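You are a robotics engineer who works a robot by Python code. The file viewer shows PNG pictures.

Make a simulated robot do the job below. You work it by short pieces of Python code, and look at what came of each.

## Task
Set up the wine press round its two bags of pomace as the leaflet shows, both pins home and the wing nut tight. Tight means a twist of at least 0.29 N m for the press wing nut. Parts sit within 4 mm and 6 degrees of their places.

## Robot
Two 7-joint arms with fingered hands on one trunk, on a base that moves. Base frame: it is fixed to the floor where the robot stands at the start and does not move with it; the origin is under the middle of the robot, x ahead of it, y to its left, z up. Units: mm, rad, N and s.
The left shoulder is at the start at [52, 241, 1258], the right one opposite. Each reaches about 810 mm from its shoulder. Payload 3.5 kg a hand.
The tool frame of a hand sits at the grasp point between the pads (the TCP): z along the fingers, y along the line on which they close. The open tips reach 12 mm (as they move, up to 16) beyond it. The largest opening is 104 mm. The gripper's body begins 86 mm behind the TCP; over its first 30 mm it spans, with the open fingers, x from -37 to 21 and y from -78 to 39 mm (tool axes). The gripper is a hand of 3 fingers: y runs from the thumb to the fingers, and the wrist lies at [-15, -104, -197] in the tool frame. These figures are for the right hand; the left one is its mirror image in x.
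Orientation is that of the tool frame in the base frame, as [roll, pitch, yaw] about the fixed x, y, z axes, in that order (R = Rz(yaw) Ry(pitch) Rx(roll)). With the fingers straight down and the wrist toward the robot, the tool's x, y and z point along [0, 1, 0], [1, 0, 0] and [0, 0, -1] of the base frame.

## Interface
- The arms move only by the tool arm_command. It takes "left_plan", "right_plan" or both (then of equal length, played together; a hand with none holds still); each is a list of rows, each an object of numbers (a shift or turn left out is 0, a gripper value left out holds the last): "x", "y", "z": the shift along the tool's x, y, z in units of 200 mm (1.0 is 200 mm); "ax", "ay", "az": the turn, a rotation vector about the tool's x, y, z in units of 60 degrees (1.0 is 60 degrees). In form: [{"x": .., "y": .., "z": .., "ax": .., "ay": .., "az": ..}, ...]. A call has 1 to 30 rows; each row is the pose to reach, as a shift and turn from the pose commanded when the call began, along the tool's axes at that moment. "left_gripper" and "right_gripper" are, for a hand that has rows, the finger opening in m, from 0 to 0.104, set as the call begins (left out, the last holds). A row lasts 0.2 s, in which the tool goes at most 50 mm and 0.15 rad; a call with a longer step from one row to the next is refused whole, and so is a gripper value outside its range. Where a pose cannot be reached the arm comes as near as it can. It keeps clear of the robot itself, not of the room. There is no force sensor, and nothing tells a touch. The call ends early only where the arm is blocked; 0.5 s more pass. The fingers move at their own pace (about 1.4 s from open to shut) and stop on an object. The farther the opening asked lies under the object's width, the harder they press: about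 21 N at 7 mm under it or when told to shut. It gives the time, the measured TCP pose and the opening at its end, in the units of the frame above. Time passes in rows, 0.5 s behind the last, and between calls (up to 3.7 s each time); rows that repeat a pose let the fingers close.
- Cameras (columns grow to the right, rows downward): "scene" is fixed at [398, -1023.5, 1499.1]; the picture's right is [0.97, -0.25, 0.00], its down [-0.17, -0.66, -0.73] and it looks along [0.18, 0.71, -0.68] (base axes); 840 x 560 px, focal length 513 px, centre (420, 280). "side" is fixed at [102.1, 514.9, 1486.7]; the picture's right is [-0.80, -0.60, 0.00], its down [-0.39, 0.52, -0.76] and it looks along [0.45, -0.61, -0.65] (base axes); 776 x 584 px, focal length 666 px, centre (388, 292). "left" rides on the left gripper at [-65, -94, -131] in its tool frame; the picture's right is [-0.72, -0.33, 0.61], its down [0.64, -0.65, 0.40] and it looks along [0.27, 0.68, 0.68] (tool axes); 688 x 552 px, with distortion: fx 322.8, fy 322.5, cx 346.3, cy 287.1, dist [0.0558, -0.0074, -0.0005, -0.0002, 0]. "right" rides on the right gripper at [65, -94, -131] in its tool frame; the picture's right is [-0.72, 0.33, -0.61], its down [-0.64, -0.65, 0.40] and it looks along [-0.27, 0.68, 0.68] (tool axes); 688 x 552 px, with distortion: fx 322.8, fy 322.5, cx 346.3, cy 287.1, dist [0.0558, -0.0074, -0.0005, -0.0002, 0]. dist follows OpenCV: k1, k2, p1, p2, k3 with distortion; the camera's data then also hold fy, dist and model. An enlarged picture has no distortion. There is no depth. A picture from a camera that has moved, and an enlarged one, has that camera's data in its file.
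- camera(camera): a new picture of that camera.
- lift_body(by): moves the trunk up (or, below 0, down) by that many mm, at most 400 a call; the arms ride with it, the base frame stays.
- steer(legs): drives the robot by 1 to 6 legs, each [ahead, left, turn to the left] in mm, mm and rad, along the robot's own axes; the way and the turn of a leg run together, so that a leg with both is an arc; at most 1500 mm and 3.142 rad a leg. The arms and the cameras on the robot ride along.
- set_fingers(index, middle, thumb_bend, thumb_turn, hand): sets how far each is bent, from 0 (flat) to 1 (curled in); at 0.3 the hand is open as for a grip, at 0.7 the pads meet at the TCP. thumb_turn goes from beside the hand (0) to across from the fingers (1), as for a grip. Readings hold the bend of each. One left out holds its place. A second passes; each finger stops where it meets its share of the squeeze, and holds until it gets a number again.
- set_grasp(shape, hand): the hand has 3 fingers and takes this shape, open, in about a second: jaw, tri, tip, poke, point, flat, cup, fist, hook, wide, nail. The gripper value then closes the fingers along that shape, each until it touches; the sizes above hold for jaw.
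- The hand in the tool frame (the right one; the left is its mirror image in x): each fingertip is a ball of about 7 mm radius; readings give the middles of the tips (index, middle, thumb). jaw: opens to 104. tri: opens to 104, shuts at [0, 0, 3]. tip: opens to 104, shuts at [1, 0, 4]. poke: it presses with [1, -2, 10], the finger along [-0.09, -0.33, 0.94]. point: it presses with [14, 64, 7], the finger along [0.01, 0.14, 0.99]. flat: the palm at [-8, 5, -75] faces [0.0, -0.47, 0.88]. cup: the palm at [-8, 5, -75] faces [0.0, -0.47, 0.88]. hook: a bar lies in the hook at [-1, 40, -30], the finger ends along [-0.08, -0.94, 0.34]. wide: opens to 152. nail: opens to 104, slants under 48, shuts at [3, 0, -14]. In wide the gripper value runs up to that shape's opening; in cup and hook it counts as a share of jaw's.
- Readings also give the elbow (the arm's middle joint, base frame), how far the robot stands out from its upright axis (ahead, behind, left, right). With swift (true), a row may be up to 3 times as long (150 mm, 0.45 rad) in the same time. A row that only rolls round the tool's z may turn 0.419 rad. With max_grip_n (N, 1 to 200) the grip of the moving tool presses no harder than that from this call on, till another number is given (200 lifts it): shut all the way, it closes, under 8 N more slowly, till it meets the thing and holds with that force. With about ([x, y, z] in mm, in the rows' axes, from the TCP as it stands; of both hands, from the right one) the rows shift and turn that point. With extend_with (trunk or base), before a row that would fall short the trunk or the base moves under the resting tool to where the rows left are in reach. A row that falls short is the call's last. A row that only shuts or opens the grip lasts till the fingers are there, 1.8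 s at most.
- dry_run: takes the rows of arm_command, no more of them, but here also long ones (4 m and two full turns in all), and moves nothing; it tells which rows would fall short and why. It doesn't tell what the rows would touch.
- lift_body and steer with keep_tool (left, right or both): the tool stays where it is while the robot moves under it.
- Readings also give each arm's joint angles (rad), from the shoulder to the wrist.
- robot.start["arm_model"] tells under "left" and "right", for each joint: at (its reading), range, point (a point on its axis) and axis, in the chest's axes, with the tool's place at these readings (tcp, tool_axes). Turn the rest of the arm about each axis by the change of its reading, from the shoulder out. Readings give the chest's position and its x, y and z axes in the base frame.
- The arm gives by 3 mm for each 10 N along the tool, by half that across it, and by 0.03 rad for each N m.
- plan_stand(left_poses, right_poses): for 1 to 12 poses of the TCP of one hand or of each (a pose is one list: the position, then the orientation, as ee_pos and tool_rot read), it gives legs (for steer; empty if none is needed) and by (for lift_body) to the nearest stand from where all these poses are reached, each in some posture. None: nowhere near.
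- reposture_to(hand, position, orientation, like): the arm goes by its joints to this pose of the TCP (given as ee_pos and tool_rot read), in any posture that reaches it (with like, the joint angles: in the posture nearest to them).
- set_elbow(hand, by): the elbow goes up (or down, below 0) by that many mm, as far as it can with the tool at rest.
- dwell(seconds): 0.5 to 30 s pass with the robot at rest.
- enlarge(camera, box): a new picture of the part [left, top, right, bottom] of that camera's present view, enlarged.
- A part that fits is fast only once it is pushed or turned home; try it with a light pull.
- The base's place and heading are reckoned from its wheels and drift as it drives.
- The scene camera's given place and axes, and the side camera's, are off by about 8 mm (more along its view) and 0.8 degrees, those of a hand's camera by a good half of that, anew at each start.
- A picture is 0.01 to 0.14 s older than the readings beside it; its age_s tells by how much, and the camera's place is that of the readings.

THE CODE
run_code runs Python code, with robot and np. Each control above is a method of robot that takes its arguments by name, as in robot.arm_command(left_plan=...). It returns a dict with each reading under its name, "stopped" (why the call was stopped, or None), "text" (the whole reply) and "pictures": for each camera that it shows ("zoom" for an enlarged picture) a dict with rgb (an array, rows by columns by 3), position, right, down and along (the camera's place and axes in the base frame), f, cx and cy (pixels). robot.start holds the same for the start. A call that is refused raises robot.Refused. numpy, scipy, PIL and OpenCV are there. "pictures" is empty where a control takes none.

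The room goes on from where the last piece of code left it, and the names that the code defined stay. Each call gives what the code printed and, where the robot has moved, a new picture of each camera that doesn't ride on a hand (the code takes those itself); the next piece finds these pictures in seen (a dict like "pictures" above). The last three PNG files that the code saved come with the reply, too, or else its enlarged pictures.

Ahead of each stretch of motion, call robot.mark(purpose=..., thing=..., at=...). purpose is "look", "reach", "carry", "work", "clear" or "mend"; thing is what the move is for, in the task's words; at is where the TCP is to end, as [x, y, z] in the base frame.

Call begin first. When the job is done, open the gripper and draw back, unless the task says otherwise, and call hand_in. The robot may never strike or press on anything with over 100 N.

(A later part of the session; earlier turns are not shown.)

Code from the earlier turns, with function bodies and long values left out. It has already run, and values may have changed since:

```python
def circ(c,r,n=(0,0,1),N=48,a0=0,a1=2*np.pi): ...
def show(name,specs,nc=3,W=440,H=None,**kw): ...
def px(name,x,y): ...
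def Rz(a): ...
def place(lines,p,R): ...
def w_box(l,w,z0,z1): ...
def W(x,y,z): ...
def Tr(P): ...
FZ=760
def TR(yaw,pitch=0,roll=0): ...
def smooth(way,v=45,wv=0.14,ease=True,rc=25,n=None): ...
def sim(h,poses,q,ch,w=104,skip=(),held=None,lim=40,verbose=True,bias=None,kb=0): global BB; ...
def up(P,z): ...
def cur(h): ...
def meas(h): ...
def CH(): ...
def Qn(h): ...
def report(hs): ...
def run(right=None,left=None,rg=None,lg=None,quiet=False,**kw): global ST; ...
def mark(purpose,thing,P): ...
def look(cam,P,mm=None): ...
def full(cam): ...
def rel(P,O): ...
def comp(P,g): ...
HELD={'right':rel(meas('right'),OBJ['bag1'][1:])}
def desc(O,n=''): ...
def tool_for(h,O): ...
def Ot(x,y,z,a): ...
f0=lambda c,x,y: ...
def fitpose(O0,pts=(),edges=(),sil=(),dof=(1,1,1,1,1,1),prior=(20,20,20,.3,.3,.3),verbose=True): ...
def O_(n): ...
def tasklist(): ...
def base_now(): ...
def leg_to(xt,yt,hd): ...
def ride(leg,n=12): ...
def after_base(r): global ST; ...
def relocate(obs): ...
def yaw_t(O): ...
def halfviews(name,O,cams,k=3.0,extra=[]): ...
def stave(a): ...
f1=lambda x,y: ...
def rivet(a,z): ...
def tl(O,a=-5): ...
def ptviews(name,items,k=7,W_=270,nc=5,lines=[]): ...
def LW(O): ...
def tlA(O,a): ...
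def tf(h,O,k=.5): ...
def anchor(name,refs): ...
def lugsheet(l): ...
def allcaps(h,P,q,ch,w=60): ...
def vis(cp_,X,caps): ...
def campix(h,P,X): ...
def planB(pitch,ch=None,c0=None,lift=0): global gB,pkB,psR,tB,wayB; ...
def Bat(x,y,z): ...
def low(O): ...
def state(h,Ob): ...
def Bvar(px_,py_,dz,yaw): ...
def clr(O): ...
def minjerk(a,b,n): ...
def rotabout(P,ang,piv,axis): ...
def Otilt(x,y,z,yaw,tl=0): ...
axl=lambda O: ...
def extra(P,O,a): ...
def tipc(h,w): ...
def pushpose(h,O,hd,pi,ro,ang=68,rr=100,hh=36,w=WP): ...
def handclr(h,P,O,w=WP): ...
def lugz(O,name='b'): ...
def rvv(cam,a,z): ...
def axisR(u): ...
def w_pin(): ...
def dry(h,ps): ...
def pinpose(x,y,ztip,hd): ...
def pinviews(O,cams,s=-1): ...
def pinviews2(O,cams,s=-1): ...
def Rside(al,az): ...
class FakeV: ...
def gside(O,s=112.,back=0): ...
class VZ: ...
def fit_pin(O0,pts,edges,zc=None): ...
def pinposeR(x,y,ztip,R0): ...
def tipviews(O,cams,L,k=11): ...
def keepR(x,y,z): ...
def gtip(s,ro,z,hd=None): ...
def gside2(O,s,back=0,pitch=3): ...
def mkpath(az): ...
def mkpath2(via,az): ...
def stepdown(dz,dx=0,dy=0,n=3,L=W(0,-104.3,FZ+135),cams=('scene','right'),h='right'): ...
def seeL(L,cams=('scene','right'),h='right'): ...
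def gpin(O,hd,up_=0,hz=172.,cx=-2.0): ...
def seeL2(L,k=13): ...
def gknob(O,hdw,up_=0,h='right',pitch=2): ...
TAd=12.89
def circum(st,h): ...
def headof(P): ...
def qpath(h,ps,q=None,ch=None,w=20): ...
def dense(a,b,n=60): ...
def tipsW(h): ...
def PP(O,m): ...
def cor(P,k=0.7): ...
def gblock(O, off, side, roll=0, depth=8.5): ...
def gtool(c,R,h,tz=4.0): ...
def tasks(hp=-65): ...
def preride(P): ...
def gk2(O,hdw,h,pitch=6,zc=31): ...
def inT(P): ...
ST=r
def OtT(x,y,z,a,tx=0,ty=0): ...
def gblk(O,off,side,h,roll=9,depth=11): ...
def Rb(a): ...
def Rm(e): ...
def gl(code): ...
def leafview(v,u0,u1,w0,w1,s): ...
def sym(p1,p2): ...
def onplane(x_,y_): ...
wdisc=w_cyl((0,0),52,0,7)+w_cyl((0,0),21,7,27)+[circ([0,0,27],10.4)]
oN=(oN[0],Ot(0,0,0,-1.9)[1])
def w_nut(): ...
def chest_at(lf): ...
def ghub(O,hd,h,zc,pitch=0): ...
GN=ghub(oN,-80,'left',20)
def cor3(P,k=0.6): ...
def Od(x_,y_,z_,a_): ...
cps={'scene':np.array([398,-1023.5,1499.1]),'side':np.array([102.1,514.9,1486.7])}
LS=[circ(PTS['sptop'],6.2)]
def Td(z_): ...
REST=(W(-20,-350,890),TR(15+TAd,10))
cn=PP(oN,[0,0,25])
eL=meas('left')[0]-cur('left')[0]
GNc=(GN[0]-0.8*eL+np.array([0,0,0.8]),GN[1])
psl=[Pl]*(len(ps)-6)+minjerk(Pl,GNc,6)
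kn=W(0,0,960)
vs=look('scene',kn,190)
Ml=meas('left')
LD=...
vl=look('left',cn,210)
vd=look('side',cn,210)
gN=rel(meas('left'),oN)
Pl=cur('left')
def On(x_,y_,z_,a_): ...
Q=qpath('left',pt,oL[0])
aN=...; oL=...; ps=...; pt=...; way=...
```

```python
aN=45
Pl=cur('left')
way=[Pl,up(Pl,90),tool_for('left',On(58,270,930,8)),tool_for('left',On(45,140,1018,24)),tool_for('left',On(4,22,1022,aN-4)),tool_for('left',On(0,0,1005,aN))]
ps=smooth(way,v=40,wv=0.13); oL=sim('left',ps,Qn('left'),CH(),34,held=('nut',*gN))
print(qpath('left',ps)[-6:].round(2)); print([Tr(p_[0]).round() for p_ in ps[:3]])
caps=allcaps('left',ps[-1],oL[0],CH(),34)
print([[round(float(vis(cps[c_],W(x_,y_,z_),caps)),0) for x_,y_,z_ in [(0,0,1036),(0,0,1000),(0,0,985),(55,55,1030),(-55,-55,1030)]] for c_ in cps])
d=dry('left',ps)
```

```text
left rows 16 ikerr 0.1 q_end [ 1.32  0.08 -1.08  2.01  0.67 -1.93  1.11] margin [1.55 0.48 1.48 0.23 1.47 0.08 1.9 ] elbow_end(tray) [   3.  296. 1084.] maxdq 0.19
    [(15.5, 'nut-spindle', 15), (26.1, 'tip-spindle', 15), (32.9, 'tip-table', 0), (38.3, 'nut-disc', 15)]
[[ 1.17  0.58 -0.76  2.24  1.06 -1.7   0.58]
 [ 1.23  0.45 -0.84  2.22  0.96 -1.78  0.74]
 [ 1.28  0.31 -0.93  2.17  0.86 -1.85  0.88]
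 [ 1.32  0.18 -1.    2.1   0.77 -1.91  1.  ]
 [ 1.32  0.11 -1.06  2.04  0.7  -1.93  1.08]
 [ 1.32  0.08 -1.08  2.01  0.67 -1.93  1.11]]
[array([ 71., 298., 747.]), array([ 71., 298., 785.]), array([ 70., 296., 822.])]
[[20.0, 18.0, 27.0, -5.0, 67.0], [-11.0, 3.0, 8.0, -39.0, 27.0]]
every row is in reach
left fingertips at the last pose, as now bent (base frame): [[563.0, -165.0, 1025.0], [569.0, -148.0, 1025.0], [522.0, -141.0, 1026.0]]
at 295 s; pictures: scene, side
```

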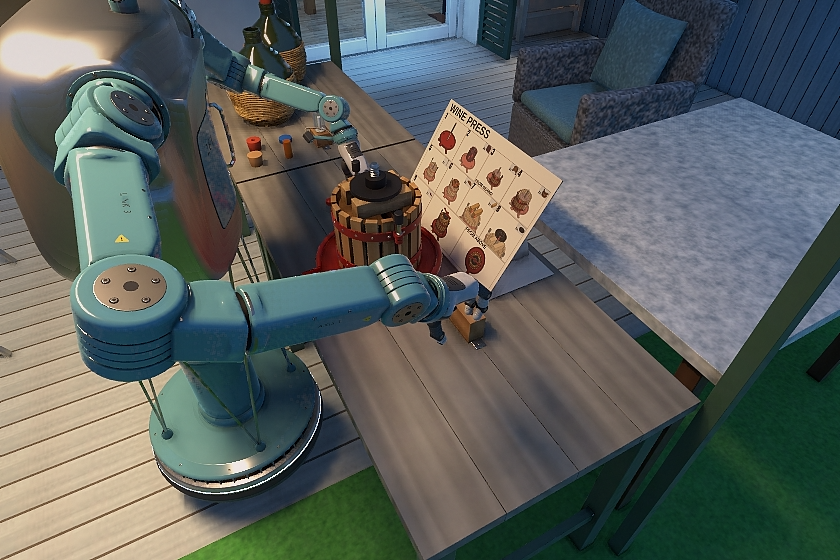

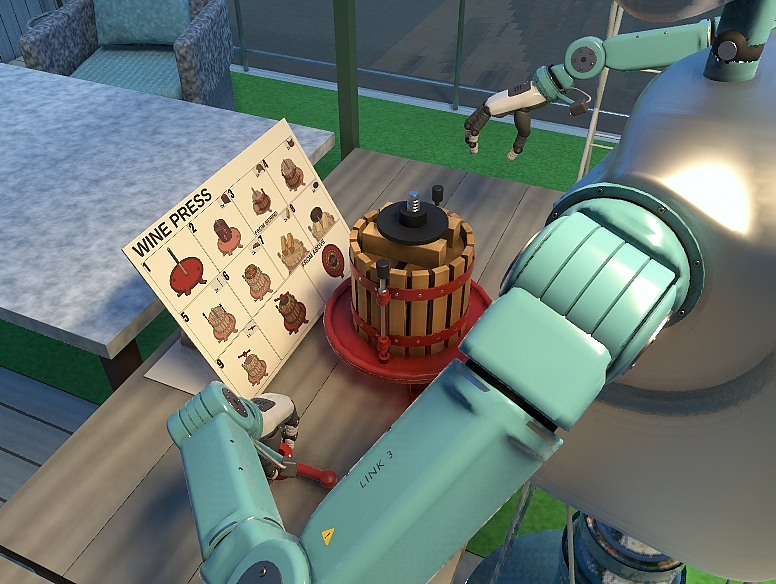

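```python
aN=39
way=[up(Pl,6),up(Pl,90),tool_for('left',On(58,270,930,7)),tool_for('left',On(45,140,1018,21)),tool_for('left',On(4,22,1022,aN-3)),tool_for('left',On(0,0,1005,aN))]
ps=[up(Pl,6)]+smooth(way,v=40,wv=0.13)
mark('carry','wing nut',tool_for('left',On(0,0,987,aN)))
r=run(left=ps)
print(circum(ST,'left'))
Oh=comp(meas('left'),gN); desc(Oh); kn=PP(Oh,[0,0,10]); LN=place(w_nut(),*Oh)
vl=look('left',kn,230); vd=look('side',kn,210); vs=look('scene',kn,210)
show('a',[(vl,kn,3.6),(vd,kn,3.8),(vs,kn,3.8)],nc=3,W=660,H=560,lines=LN+LS,gain=1.5)
```

```text
t=298.6 left at [ 545.95 -153.65 1027.1 ] tray [  -2.59   -2.75 1027.1 ] err [-0.74 -0.58 -2.73] rot [-0.13  0.    0.13] w 29.7 bend [0.58, 0.59, 0.57, 1.0]
   tips [[-5.3, 23.2, 3.4], [10.7, 20.9, 4.1], [-1.7, -24.0, 2.8]] q [ 1.47  0.18 -1.21  2.02  0.84 -1.74  1.15] elbow(tray) [  22.  319. 1124.]
chest moved [-0.6 -1.1 -2.1]
(array([-0.5, -0.2]), np.float64(23.9))
 tray pos [  -0.87   -0.45 1002.26] above floor 241.8 yaw 37.23 up axis (deg, tray x,y) [0.03 0.12]
at 299 s; pictures: scene, side, a.png
```

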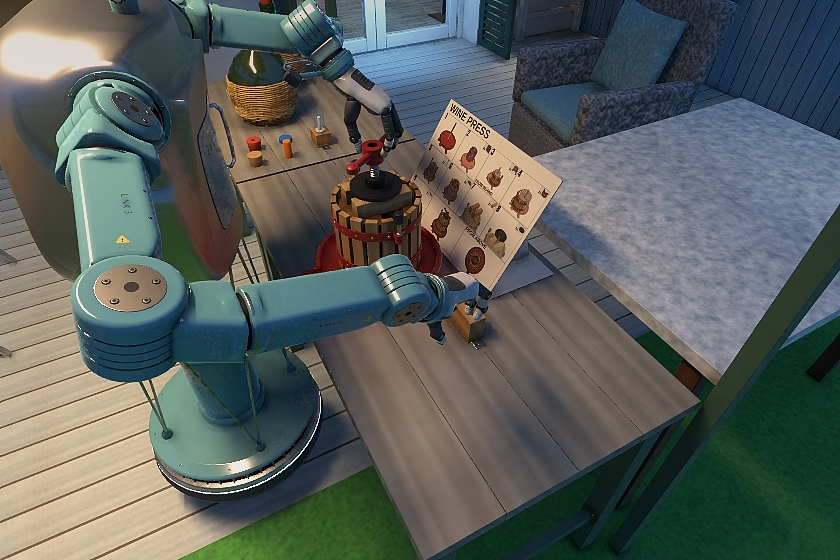

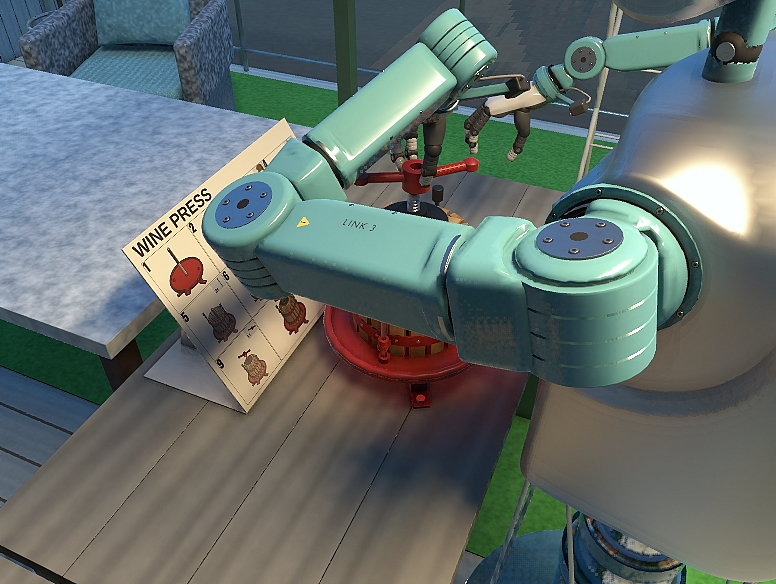

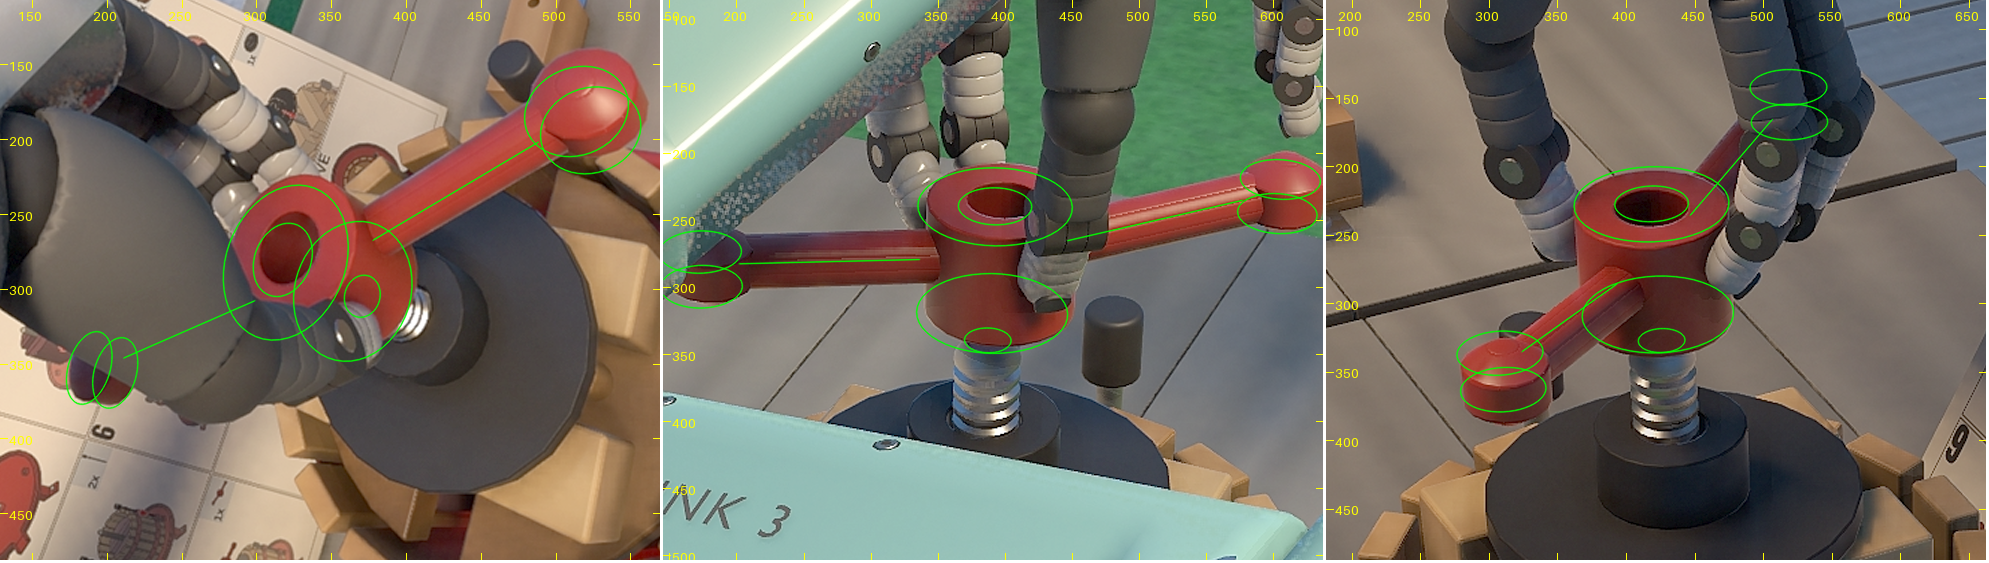

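```python
kc_=PP(Oh,[0,0,12])
vd2=look('side',kc_,90); vs2=look('scene',kc_,90)
show('b',[(vd2,kc_,9),(vs2,kc_,9),(vd,PP(Oh,[78,0,25]),8),(vd,PP(Oh,[-78,0,25]),8),(vs,PP(Oh,[-78,0,25]),8),(vl,kc_,6)],nc=3,W=600,gain=1.5)
```

```text
at 299 s; pictures: b.png
```

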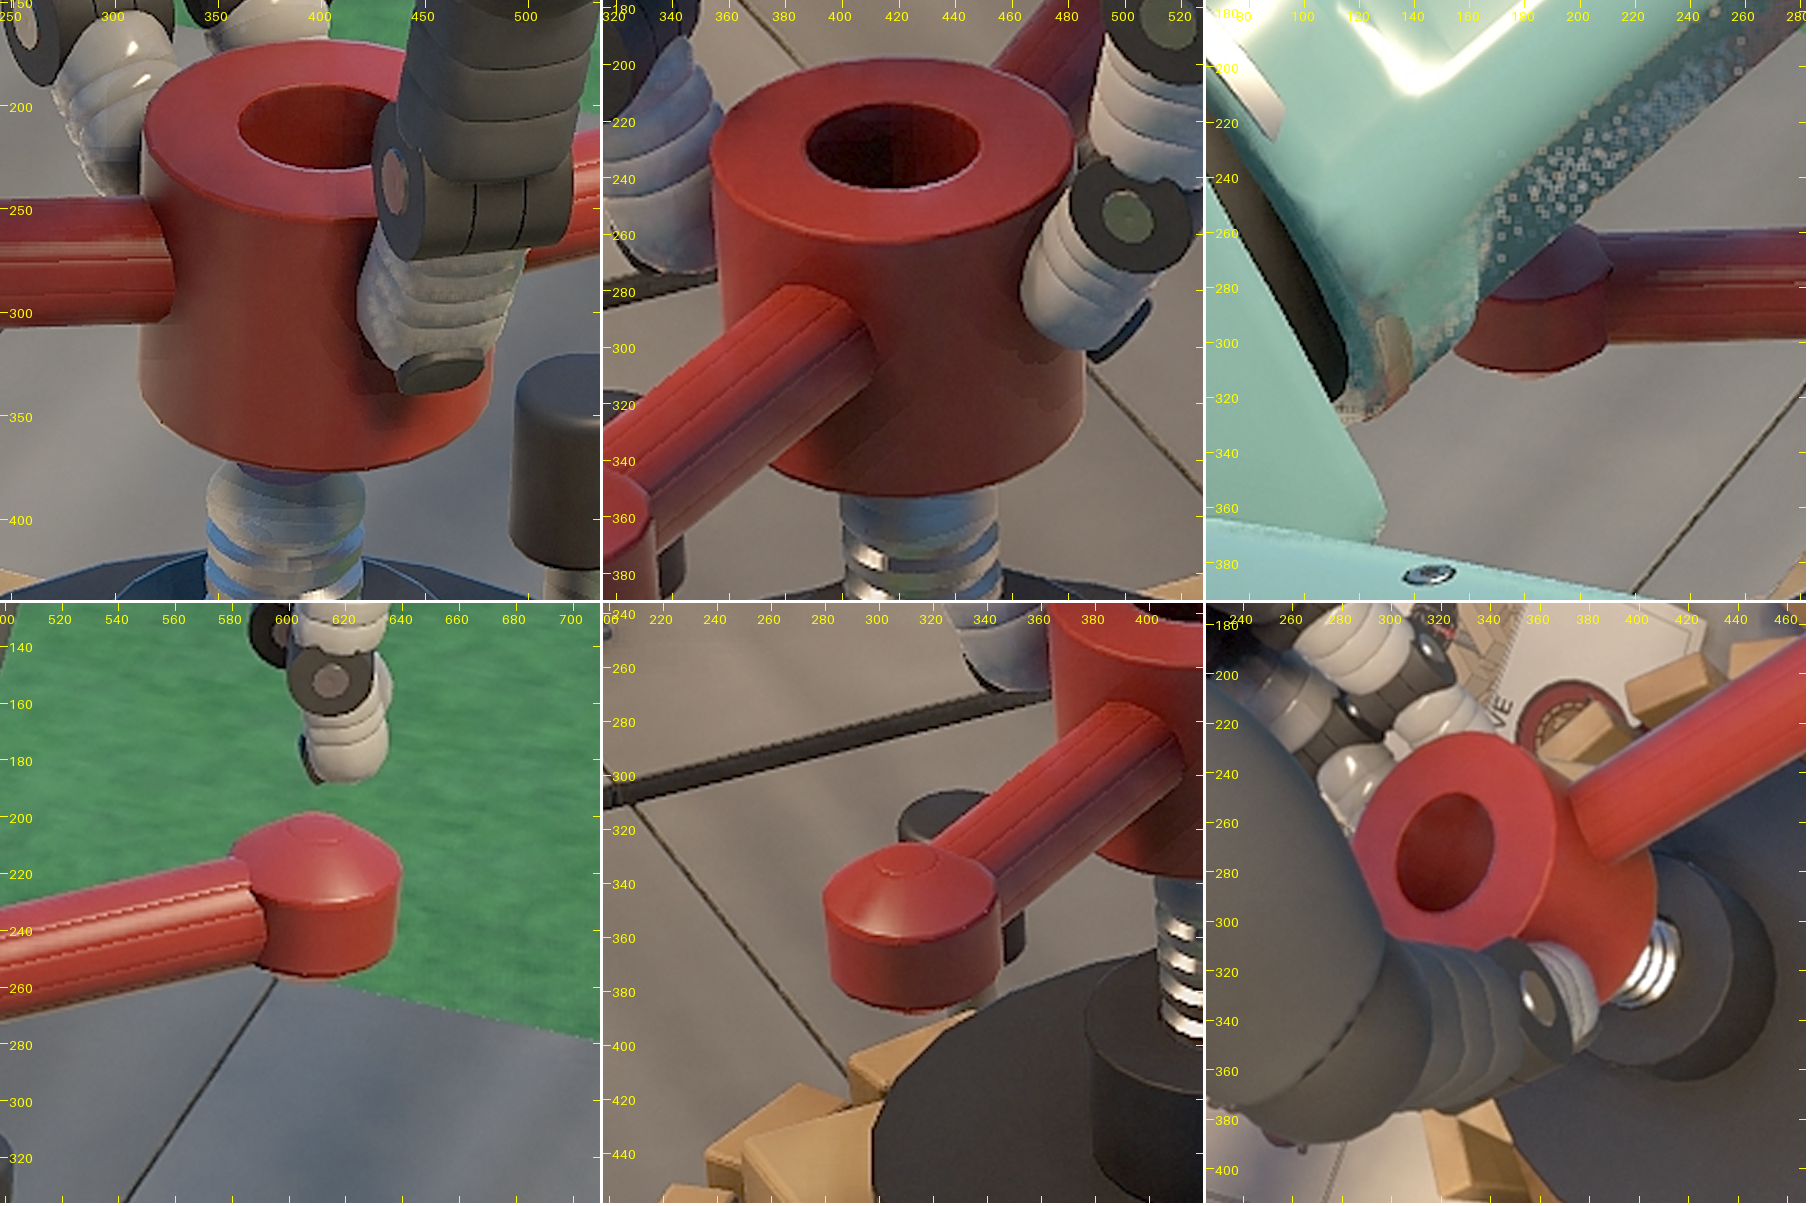

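```python
nT=circ([0,0,32],19.85,N=200); nB=circ([0,0,0],19.85,N=200); kA=circ([78,0,19],10.5,N=80); kB=circ([-78,0,19],10.5,N=80)
pts=[([0,0,32],*px('b',324,128)),([0,0,32],*px('b',893,146)),([-78,0,34.1],*px('b',312,828)),([-78,0,34.1],*px('b',908,863))]
edges=[(nT,*px('b',146,127)),(nT,*px('b',320,40)),(nT,*px('b',320,219)),(nB,*px('b',139,372)),(nB,*px('b',492,377)),(nB,*px('b',315,471)),
       (nT,*px('b',712,150)),(nT,*px('b',1074,148)),(nT,*px('b',890,58)),(nT,*px('b',890,242)),(nB,*px('b',1085,400)),(nB,*px('b',903,496)),
       (kB,*px('b',325,979)),(kB,*px('b',915,1013)),(kA,*px('b',1530,376))]
Of=fitpose(Oh,pts=pts,edges=edges)
sp_=[circ(W(0,0,z_),9) for z_ in (986,)]+[circ(W(0,0,993.8),6.2)]
show('c',[(vd2,W(0,0,1000),9),(vs2,W(0,0,1000),9)],nc=2,W=700,lines=place(w_nut(),*Of)+sp_,gain=1.5)
```

```text
fit res [ 0.1  0.  -0.1  0.1  0.6  0.   0.3 -0.2 -0.2  0.1  0.  -0.1  0.2 -0.5 -0.2 -0.  -0.1  0.2 -0.  -0.5  0.2  0.   0.3] sd [0.11 0.17 0.1 ] [0.29 0.35 0.22]
 tray pos [  -2.01   -2.81 1002.56] above floor 242.1 yaw 38.69 up axis (deg, tray x,y) [-0.34 -0.86]
at 299 s; pictures: c.png
```

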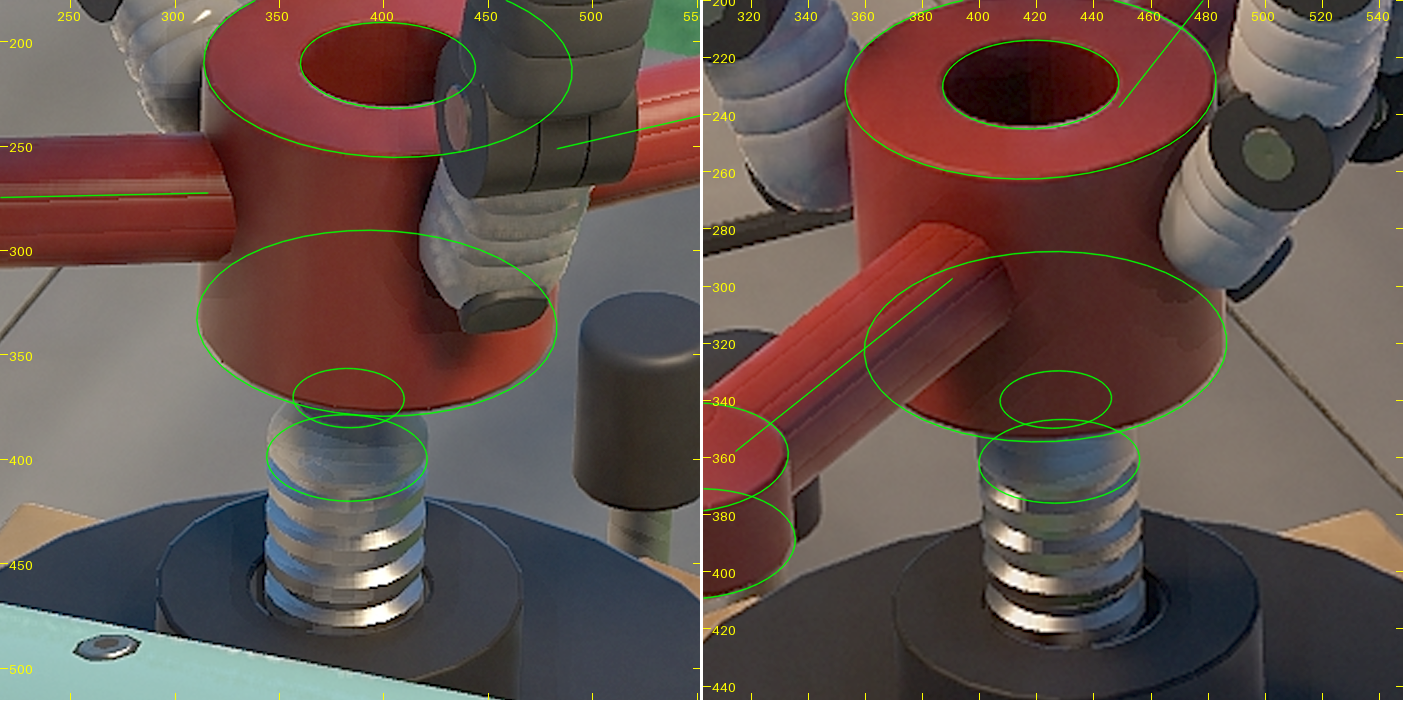

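```python
gN=rel(meas('left'),Of); HELD['left']=gN
Pc=cur('left'); eM=meas('left')[0]-Pc[0]; print(eM)
yN=38.7
def Tn(z_,a_,k_=0.8): return cor3(tool_for('left',Ot(0,0,z_-FZ,a_)),k_)
ps=[Tn(z_,yN) for z_ in [1000,996,992,989,987.5]]
mark('carry','wing nut',ps[-1])
r=run(left=ps)
print(circum(ST,'left'))
Oh=comp(meas('left'),gN); desc(Oh); kc_=W(0,0,998)
vd2=look('side',kc_,100); vs2=look('scene',kc_,100); vl=look('left',kc_,130)
show('b',[(vd2,kc_,8),(vs2,kc_,8),(vl,kc_,6)],nc=3,W=640,lines=place(w_nut(),*Ot(0,0,987.5-FZ,yN)),gain=1.5)
```

```text
[-0.74 -0.58 -2.73]
t=299.8 left at [ 547.67 -151.56 1018.4 ] tray [  -0.45   -1.1  1018.4 ] err [-0.27 -1.96  4.17] rot [-0.01 -0.04 -0.12] w 29.4 bend [0.58, 0.59, 0.57, 1.0]
   tips [[-6.9, 22.0, 4.2], [10.7, 20.9, 4.1], [0.4, -24.1, 2.9]] q [ 1.5   0.23 -1.27  2.04  0.86 -1.66  1.19] elbow(tray) [  25.  334. 1129.]
(array([ 0.5, -0.5]), np.float64(23.6))
 tray pos [ -0.    -1.53 993.86] above floor 233.4 yaw 38.58 up axis (deg, tray x,y) [-0.03  0.02]
at 300 s; pictures: scene, side, b.png
```

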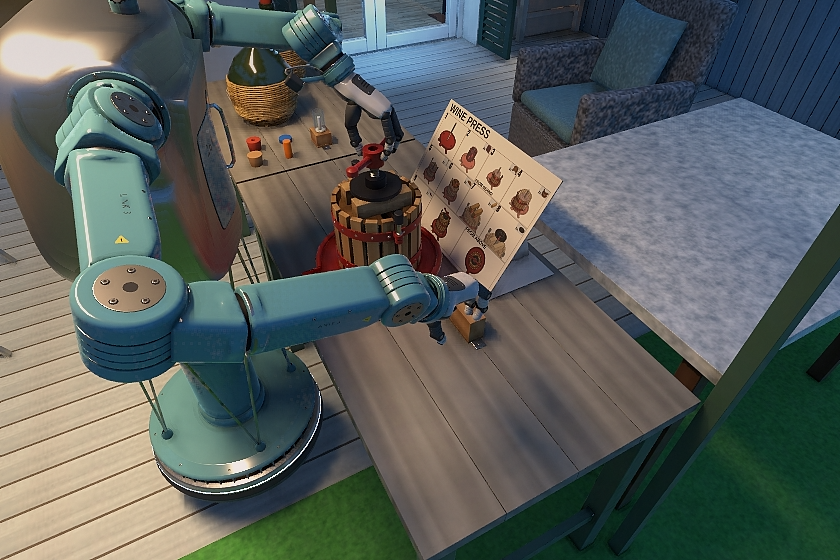

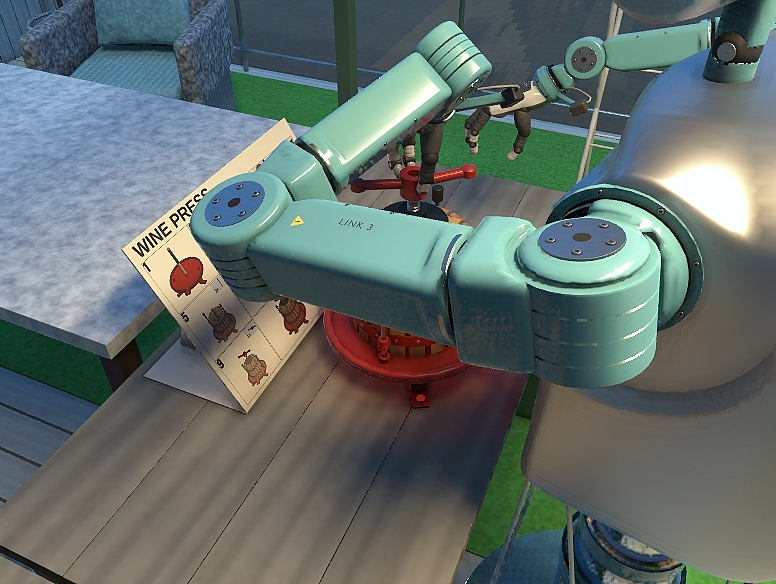

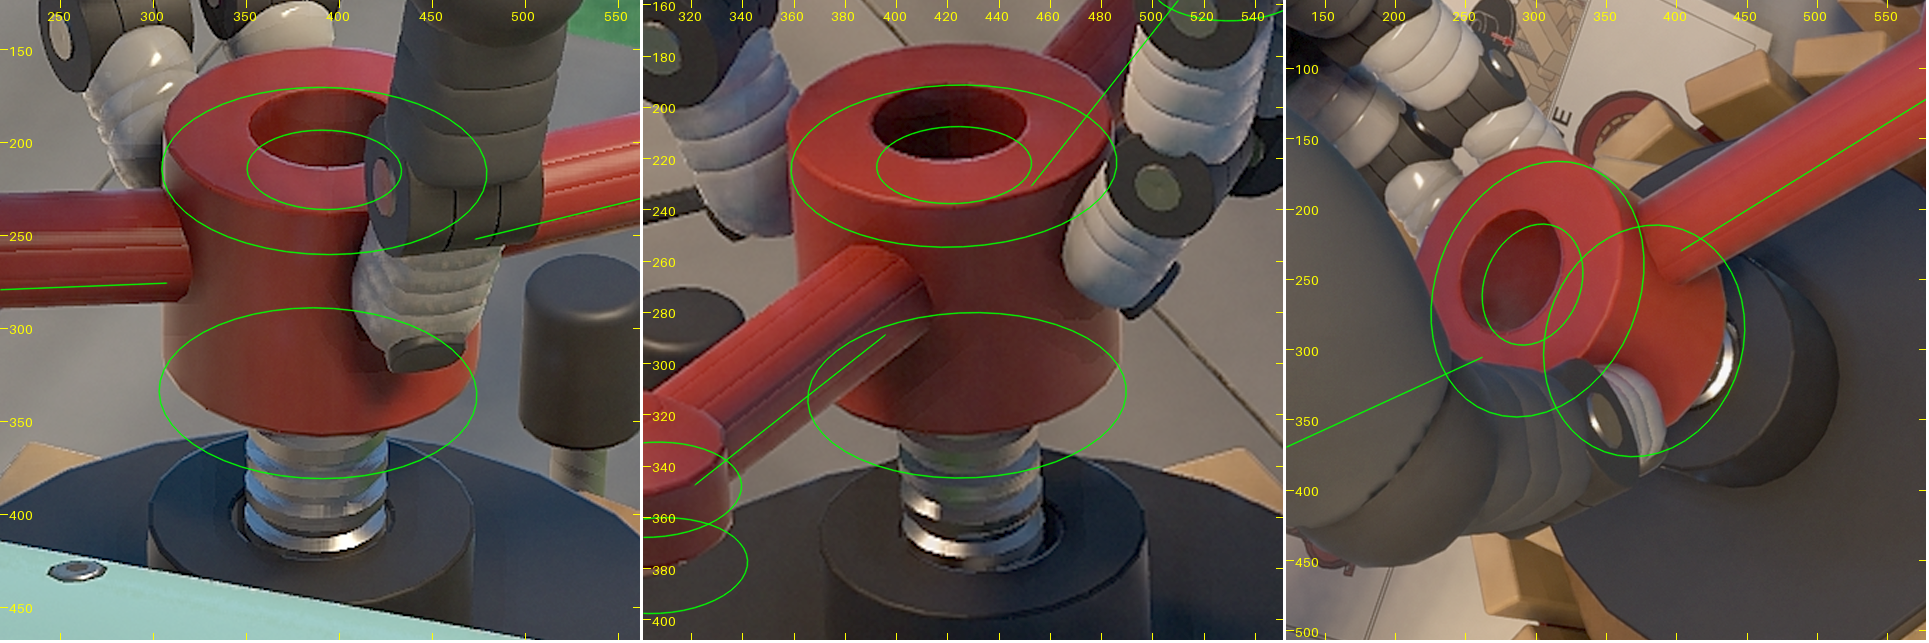

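```python
Pc=cur('left')
N_=18; tot=128
u_=np.linspace(0,1,N_+1)[1:]; s_=np.where(u_<0.12,u_**2/0.24,np.where(u_>0.88,0.88-(1-u_)**2/0.24,u_-0.06))/0.88
ps=[Tn(993.7-2.6-1.8*x_,yN-tot*x_) for x_ in s_]
print(np.diff(np.r_[0,s_*tot]).round(1), headof(ps[-1]))
oL=sim('left',ps,Qn('left'),CH(),30,skip=('nut',)); print(qpath('left',ps)[::3].round(2))
d=dry('left',ps)
```

```text
[1.9 5.6 8.  8.1 8.1 8.1 8.1 8.1 8.1 8.1 8.1 8.1 8.1 8.1 8.1 8.  5.6 1.9] -168.867925578908
left rows 18 ikerr 0.0 q_end [ 1.56 -0.04 -1.18  1.06  1.92 -1.84 -1.47] margin [1.41 0.36 1.3  0.47 0.95 0.17 1.53] elbow_end(tray) [   7.  256. 1150.] maxdq 0.20
    [(13.1, 'tip-spindle', 17), (29.3, 'idx-spindle', 17), (31.1, 'mid-spindle', 17), (35.4, 'tip-disc', 17), (35.9, 'thb-spindle', 17)]
[[ 1.49  0.24 -1.27  2.04  0.87 -1.64  1.16]
 [ 1.48  0.33 -1.23  2.    1.04 -1.4   0.73]
 [ 1.47  0.35 -1.2   1.87  1.34 -1.26  0.17]
 [ 1.47  0.29 -1.17  1.66  1.63 -1.32 -0.4 ]
 [ 1.49  0.17 -1.15  1.41  1.82 -1.52 -0.9 ]
 [ 1.54  0.01 -1.17  1.14  1.91 -1.77 -1.34]]
every row is in reach
left fingertips at the last pose, as now bent (base frame): [[524.0, -149.0, 1012.0], [532.0, -165.0, 1011.0], [569.0, -137.0, 1012.0]]
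at 300 s; pictures: scene, side
```

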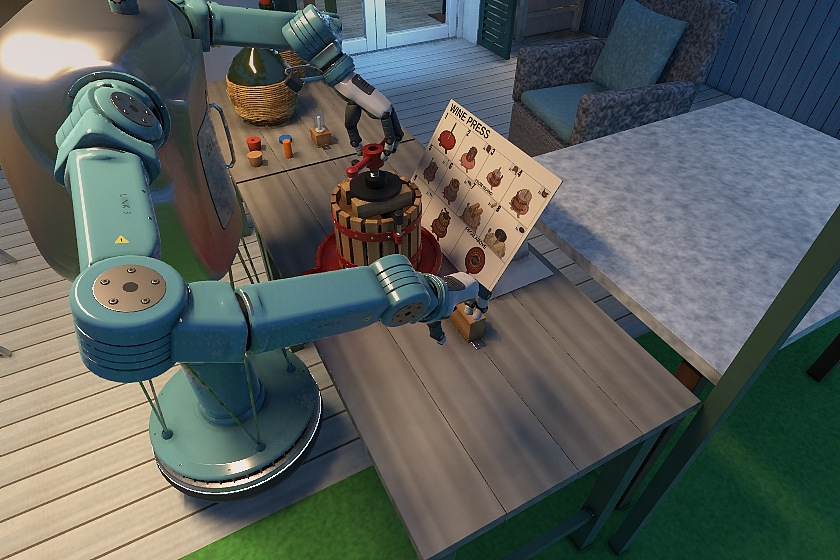

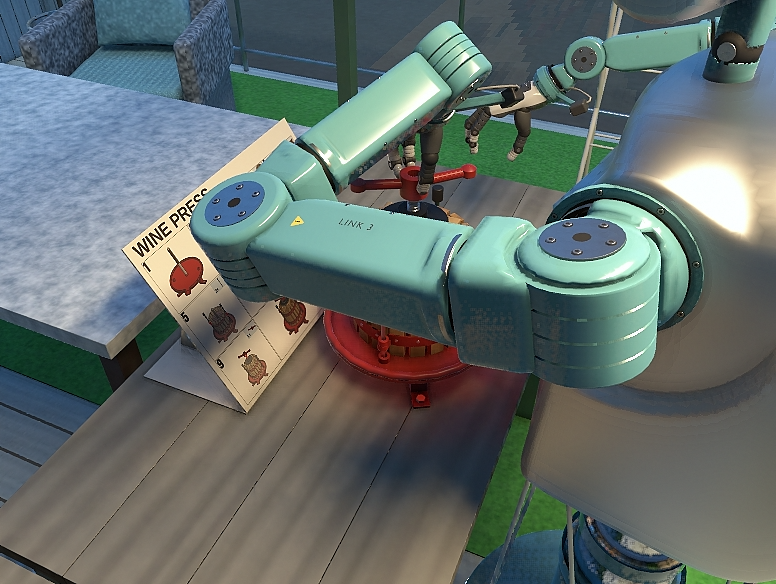

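```python
mark('work','wing nut',ps[-1])
r=run(left=ps)
print(circum(ST,'left'))
Oh=comp(meas('left'),gN); desc(Oh); kc_=W(0,0,998)
vd2=look('side',kc_,100); vs2=look('scene',kc_,100); vl=look('left',kc_,130)
show('b',[(vd2,kc_,8),(vs2,kc_,8),(vl,kc_,6)],nc=3,W=640,lines=place(w_nut(),*Ot(0,0,993.7-FZ,yN-tot)),gain=1.5)
```

```text
t=303.8 left at [ 546.87 -150.86 1017.1 ] tray [  -1.07   -0.24 1017.1 ] err [-2.15 -1.14  1.07] rot [-0.32  0.15 -0.17] w 29.1 bend [0.58, 0.59, 0.57, 1.0]
   tips [[-6.6, 23.2, 4.0], [10.7, 20.9, 4.1], [1.8, -23.8, 2.6]] q [ 1.61 -0.02 -1.27  1.06  2.   -1.78 -1.49] elbow(tray) [  10.  261. 1161.]
(array([-0.9, -0. ]), np.float64(23.9))
 tray pos [ -1.76  -0.43 992.56] above floor 232.1 yaw -89.47 up axis (deg, tray x,y) [0.21 0.28]
at 304 s; pictures: scene, side, b.png
```

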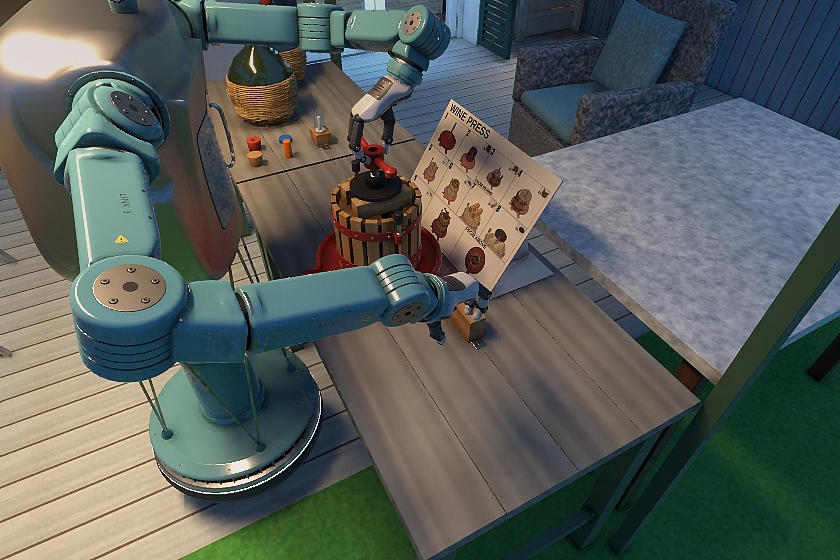

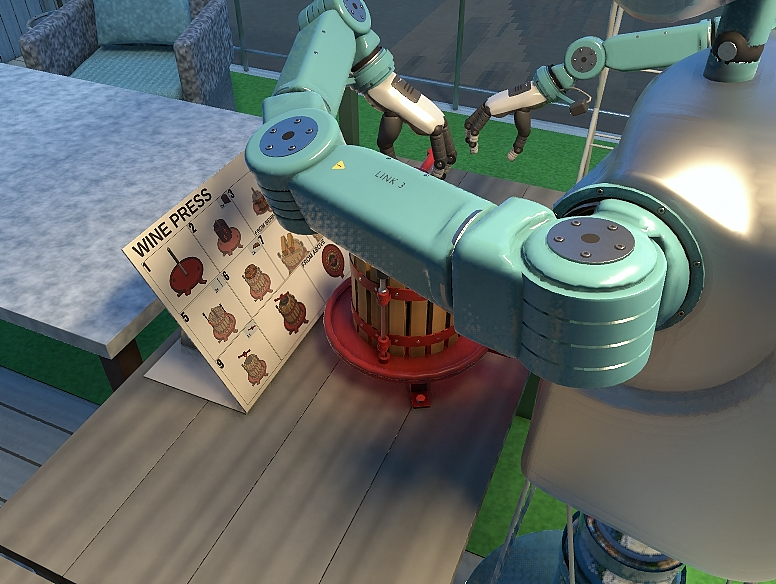

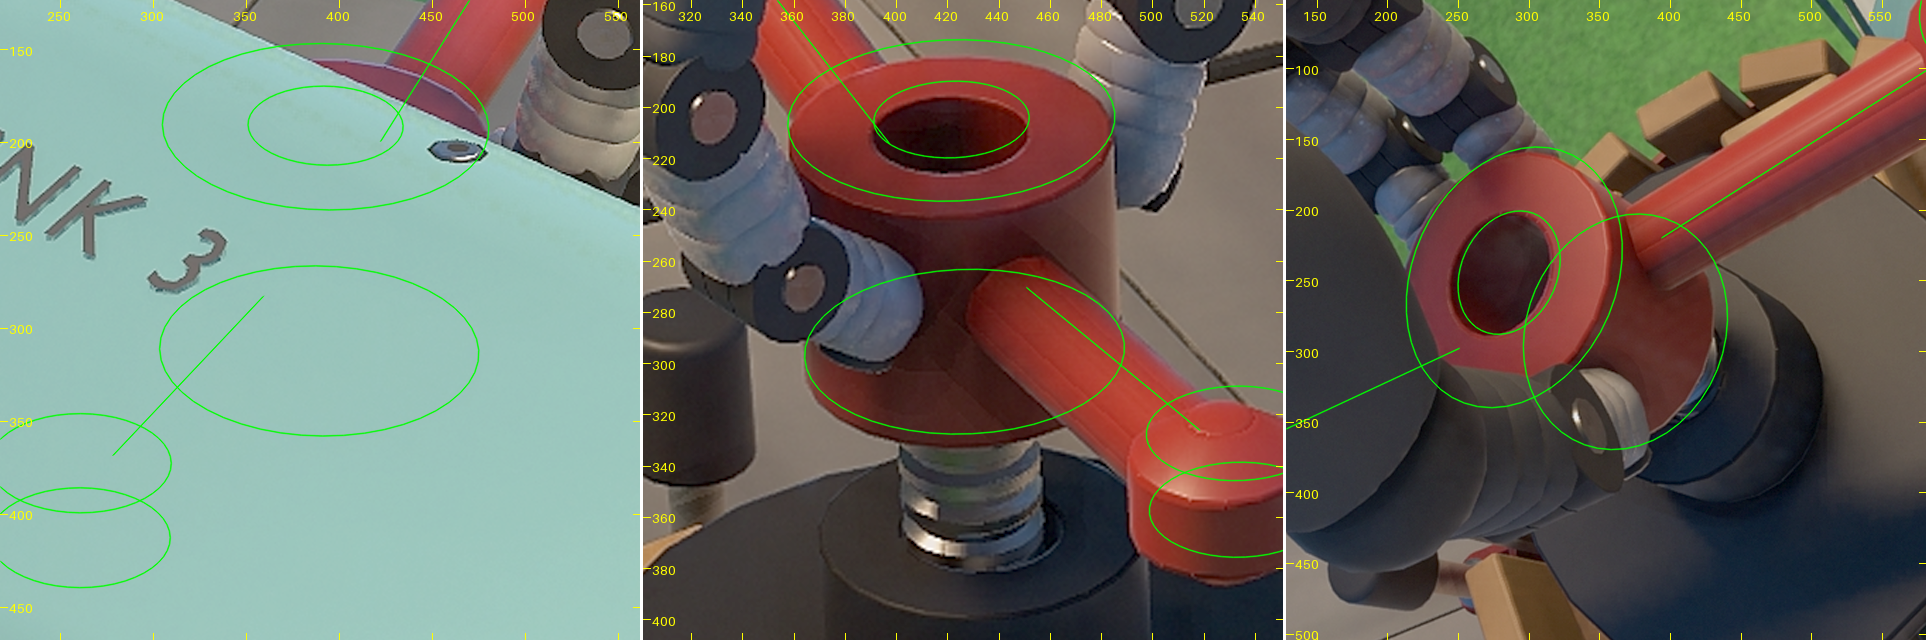

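```python
TIP=np.array([-6,27,4.0])
def crank(az,zt,hd=-100,pit=22,r_=46):
    R_=TR(hd+TAd,pit); return (W(r_*np.cos(np.radians(az)),r_*np.sin(np.radians(az)),zt)-R_@TIP,R_)
Pc=cur('left')
for hd,pit in [(-80,22),(-100,22),(-120,22),(-135,22)]:
    S_=crank(140,1054,hd-8,8)
    ps=smooth([Pc,up(Pc,38),S_],v=25,wv=0.135,rc=10)
    o=sim('left',ps,Qn('left'),CH(),56,verbose=False)
    pc=minjerk(S_,crank(130,1010,hd,pit),3)+[crank(130-30*i_,1010-0.5*i_,hd,pit) for i_ in range(1,49)]
    Q=qpath('left',ps+pc); lim=np.array(robot.start['arm_model']['left']['range'])
    Qc=Q[len(ps)+3:]
    print(hd,pit,len(ps),'margin',np.minimum(Qc-lim[:,0],lim[:,1]-Qc).min(0).round(2),'all',np.minimum(Q-lim[:,0],lim[:,1]-Q).min().round(2),'dq',np.abs(np.diff(Qc,axis=0)).max(0).round(2),Q[-1].round(2))
    print('   side view',[round(float(vis(cps['side'],W(0,0,980),allcaps('left',pc[-1-j_],Q[-1-j_],CH(),50))),0) for j_ in range(0,12,2)],'scene',[round(float(vis(cps['scene'],W(0,0,975),allcaps('left',pc[-1-j_],Q[-1-j_],CH(),50))),0) for j_ in range(0,12,2)])
```

```text
-80 22 14 margin [1.52 0.94 1.11 0.13 1.72 1.12 2.32] all 0.13 dq [0.04 0.09 0.02 0.1  0.1  0.08 0.1 ] [ 1.33  0.83 -1.42  2.37  0.8  -0.73  0.58]
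   side view [-14.0, -39.0, -10.0, 23.0, 32.0, 19.0] scene [29.0, 13.0, -6.0, 27.0, 41.0, 37.0]
-100 22 11 margin [1.49 0.9  1.05 0.38 0.99 1.16 2.36] all 0.18 dq [0.02 0.08 0.04 0.11 0.13 0.05 0.15] [ 1.46  0.81 -1.49  2.11  1.66 -0.57 -0.35]
   side view [-3.0, -10.0, -0.0, 24.0, 32.0, 17.0] scene [24.0, 13.0, -8.0, 33.0, 39.0, 36.0]
-120 22 9 margin [1.61 0.73 1.33 0.68 0.8  0.79 1.91] all 0.18 dq [0.03 0.08 0.03 0.13 0.05 0.06 0.08] [ 1.26  0.63 -1.18  1.81  1.99 -1.02 -0.9 ]
   side view [3.0, 5.0, 14.0, 22.0, 28.0, 16.0] scene [22.0, 15.0, -7.0, 31.0, 38.0, 36.0]
-135 22 7 margin [1.54 0.54 1.39 0.93 0.72 0.5  1.62] all 0.18 dq [0.03 0.09 0.02 0.16 0.03 0.06 0.08] [ 1.28  0.46 -1.14  1.56  2.1  -1.31 -1.15]
   side view [8.0, 12.0, 14.0, 3.0, 12.0, 16.0] scene [23.0, 18.0, -6.0, 30.0, 37.0, 32.0]
at 304 s; pictures: none, as the robot has not moved
```

```python
hdC,pitC=-120,22
Pc=cur('left'); S_=crank(140,1056,hdC-6,10)
P1=up(Pc,3)
ps=[P1,P1]+smooth([P1,up(Pc,42),S_],v=25,wv=0.135,rc=10)
mark('reach','wing nut',crank(125,1010,hdC,pitC))
r=run(left=ps,lg=56)
vs2=look('scene',kc_,100); vd2=look('side',kc_,100)
show('b',[(vd2,kc_,8),(vs2,kc_,8)],nc=2,W=640,lines=place(w_nut(),*Ot(0,0,991.6-FZ,yN-tot)),gain=1.5)
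r=robot.set_fingers(index=0.55,middle=0.0,thumb_bend=0.1,thumb_turn=0.0,hand='left'); ST=r; report(['left'])
tp=tipsW('left'); print([Tr(t_).round(1) for t_ in tp])
cc=W(0,20,1060); vs=look('scene',cc,300); vd=look('side',cc,300); vl=full('left')
show('a',[(vs,cc,2.6),(vd,cc,2.6)],nc=2,W=760,lines=[circ(t_,7,n=cps['scene']-t_) for t_ in tp],gain=1.4)
```

```text
t=306.3 left at [ 521.46 -107.89 1053.7 ] tray [ -16.25   47.32 1053.7 ] err [-1.68 -1.2  -1.55] rot [-0.15  0.25 -0.08] w 56.2 bend [0.48, 0.49, 0.49, 1.0]
   tips [[-5.7, 35.2, 4.8], [10.9, 34.6, 3.9], [-0.4, -36.0, 3.5]] q [ 1.55  0.49 -1.21  1.75  2.01 -1.24 -0.72] elbow(tray) [  26.  410. 1150.]
t=307.6 left at [ 521.46 -107.79 1053.8 ] tray [ -16.23   47.42 1053.8 ] err [-1.68 -1.1  -1.45] rot [-0.12  0.3  -0.2 ] w 88.6 bend [0.55, 0.14, 0.23, 0.75]
   tips [[-5.6, 26.9, 3.8], [10.9, 86.1, -5.9], [-35.3, -72.0, -8.2]] q [ 1.55  0.49 -1.21  1.75  2.01 -1.24 -0.72] elbow(tray) [  26.  410. 1150.]
[array([ -36.8,   28.8, 1054.9]), array([ -56.8,  -26.6, 1074.9]), array([  -2. ,  126.6, 1049.2])]
at 308 s; pictures: scene, side, b.png, a.png
```

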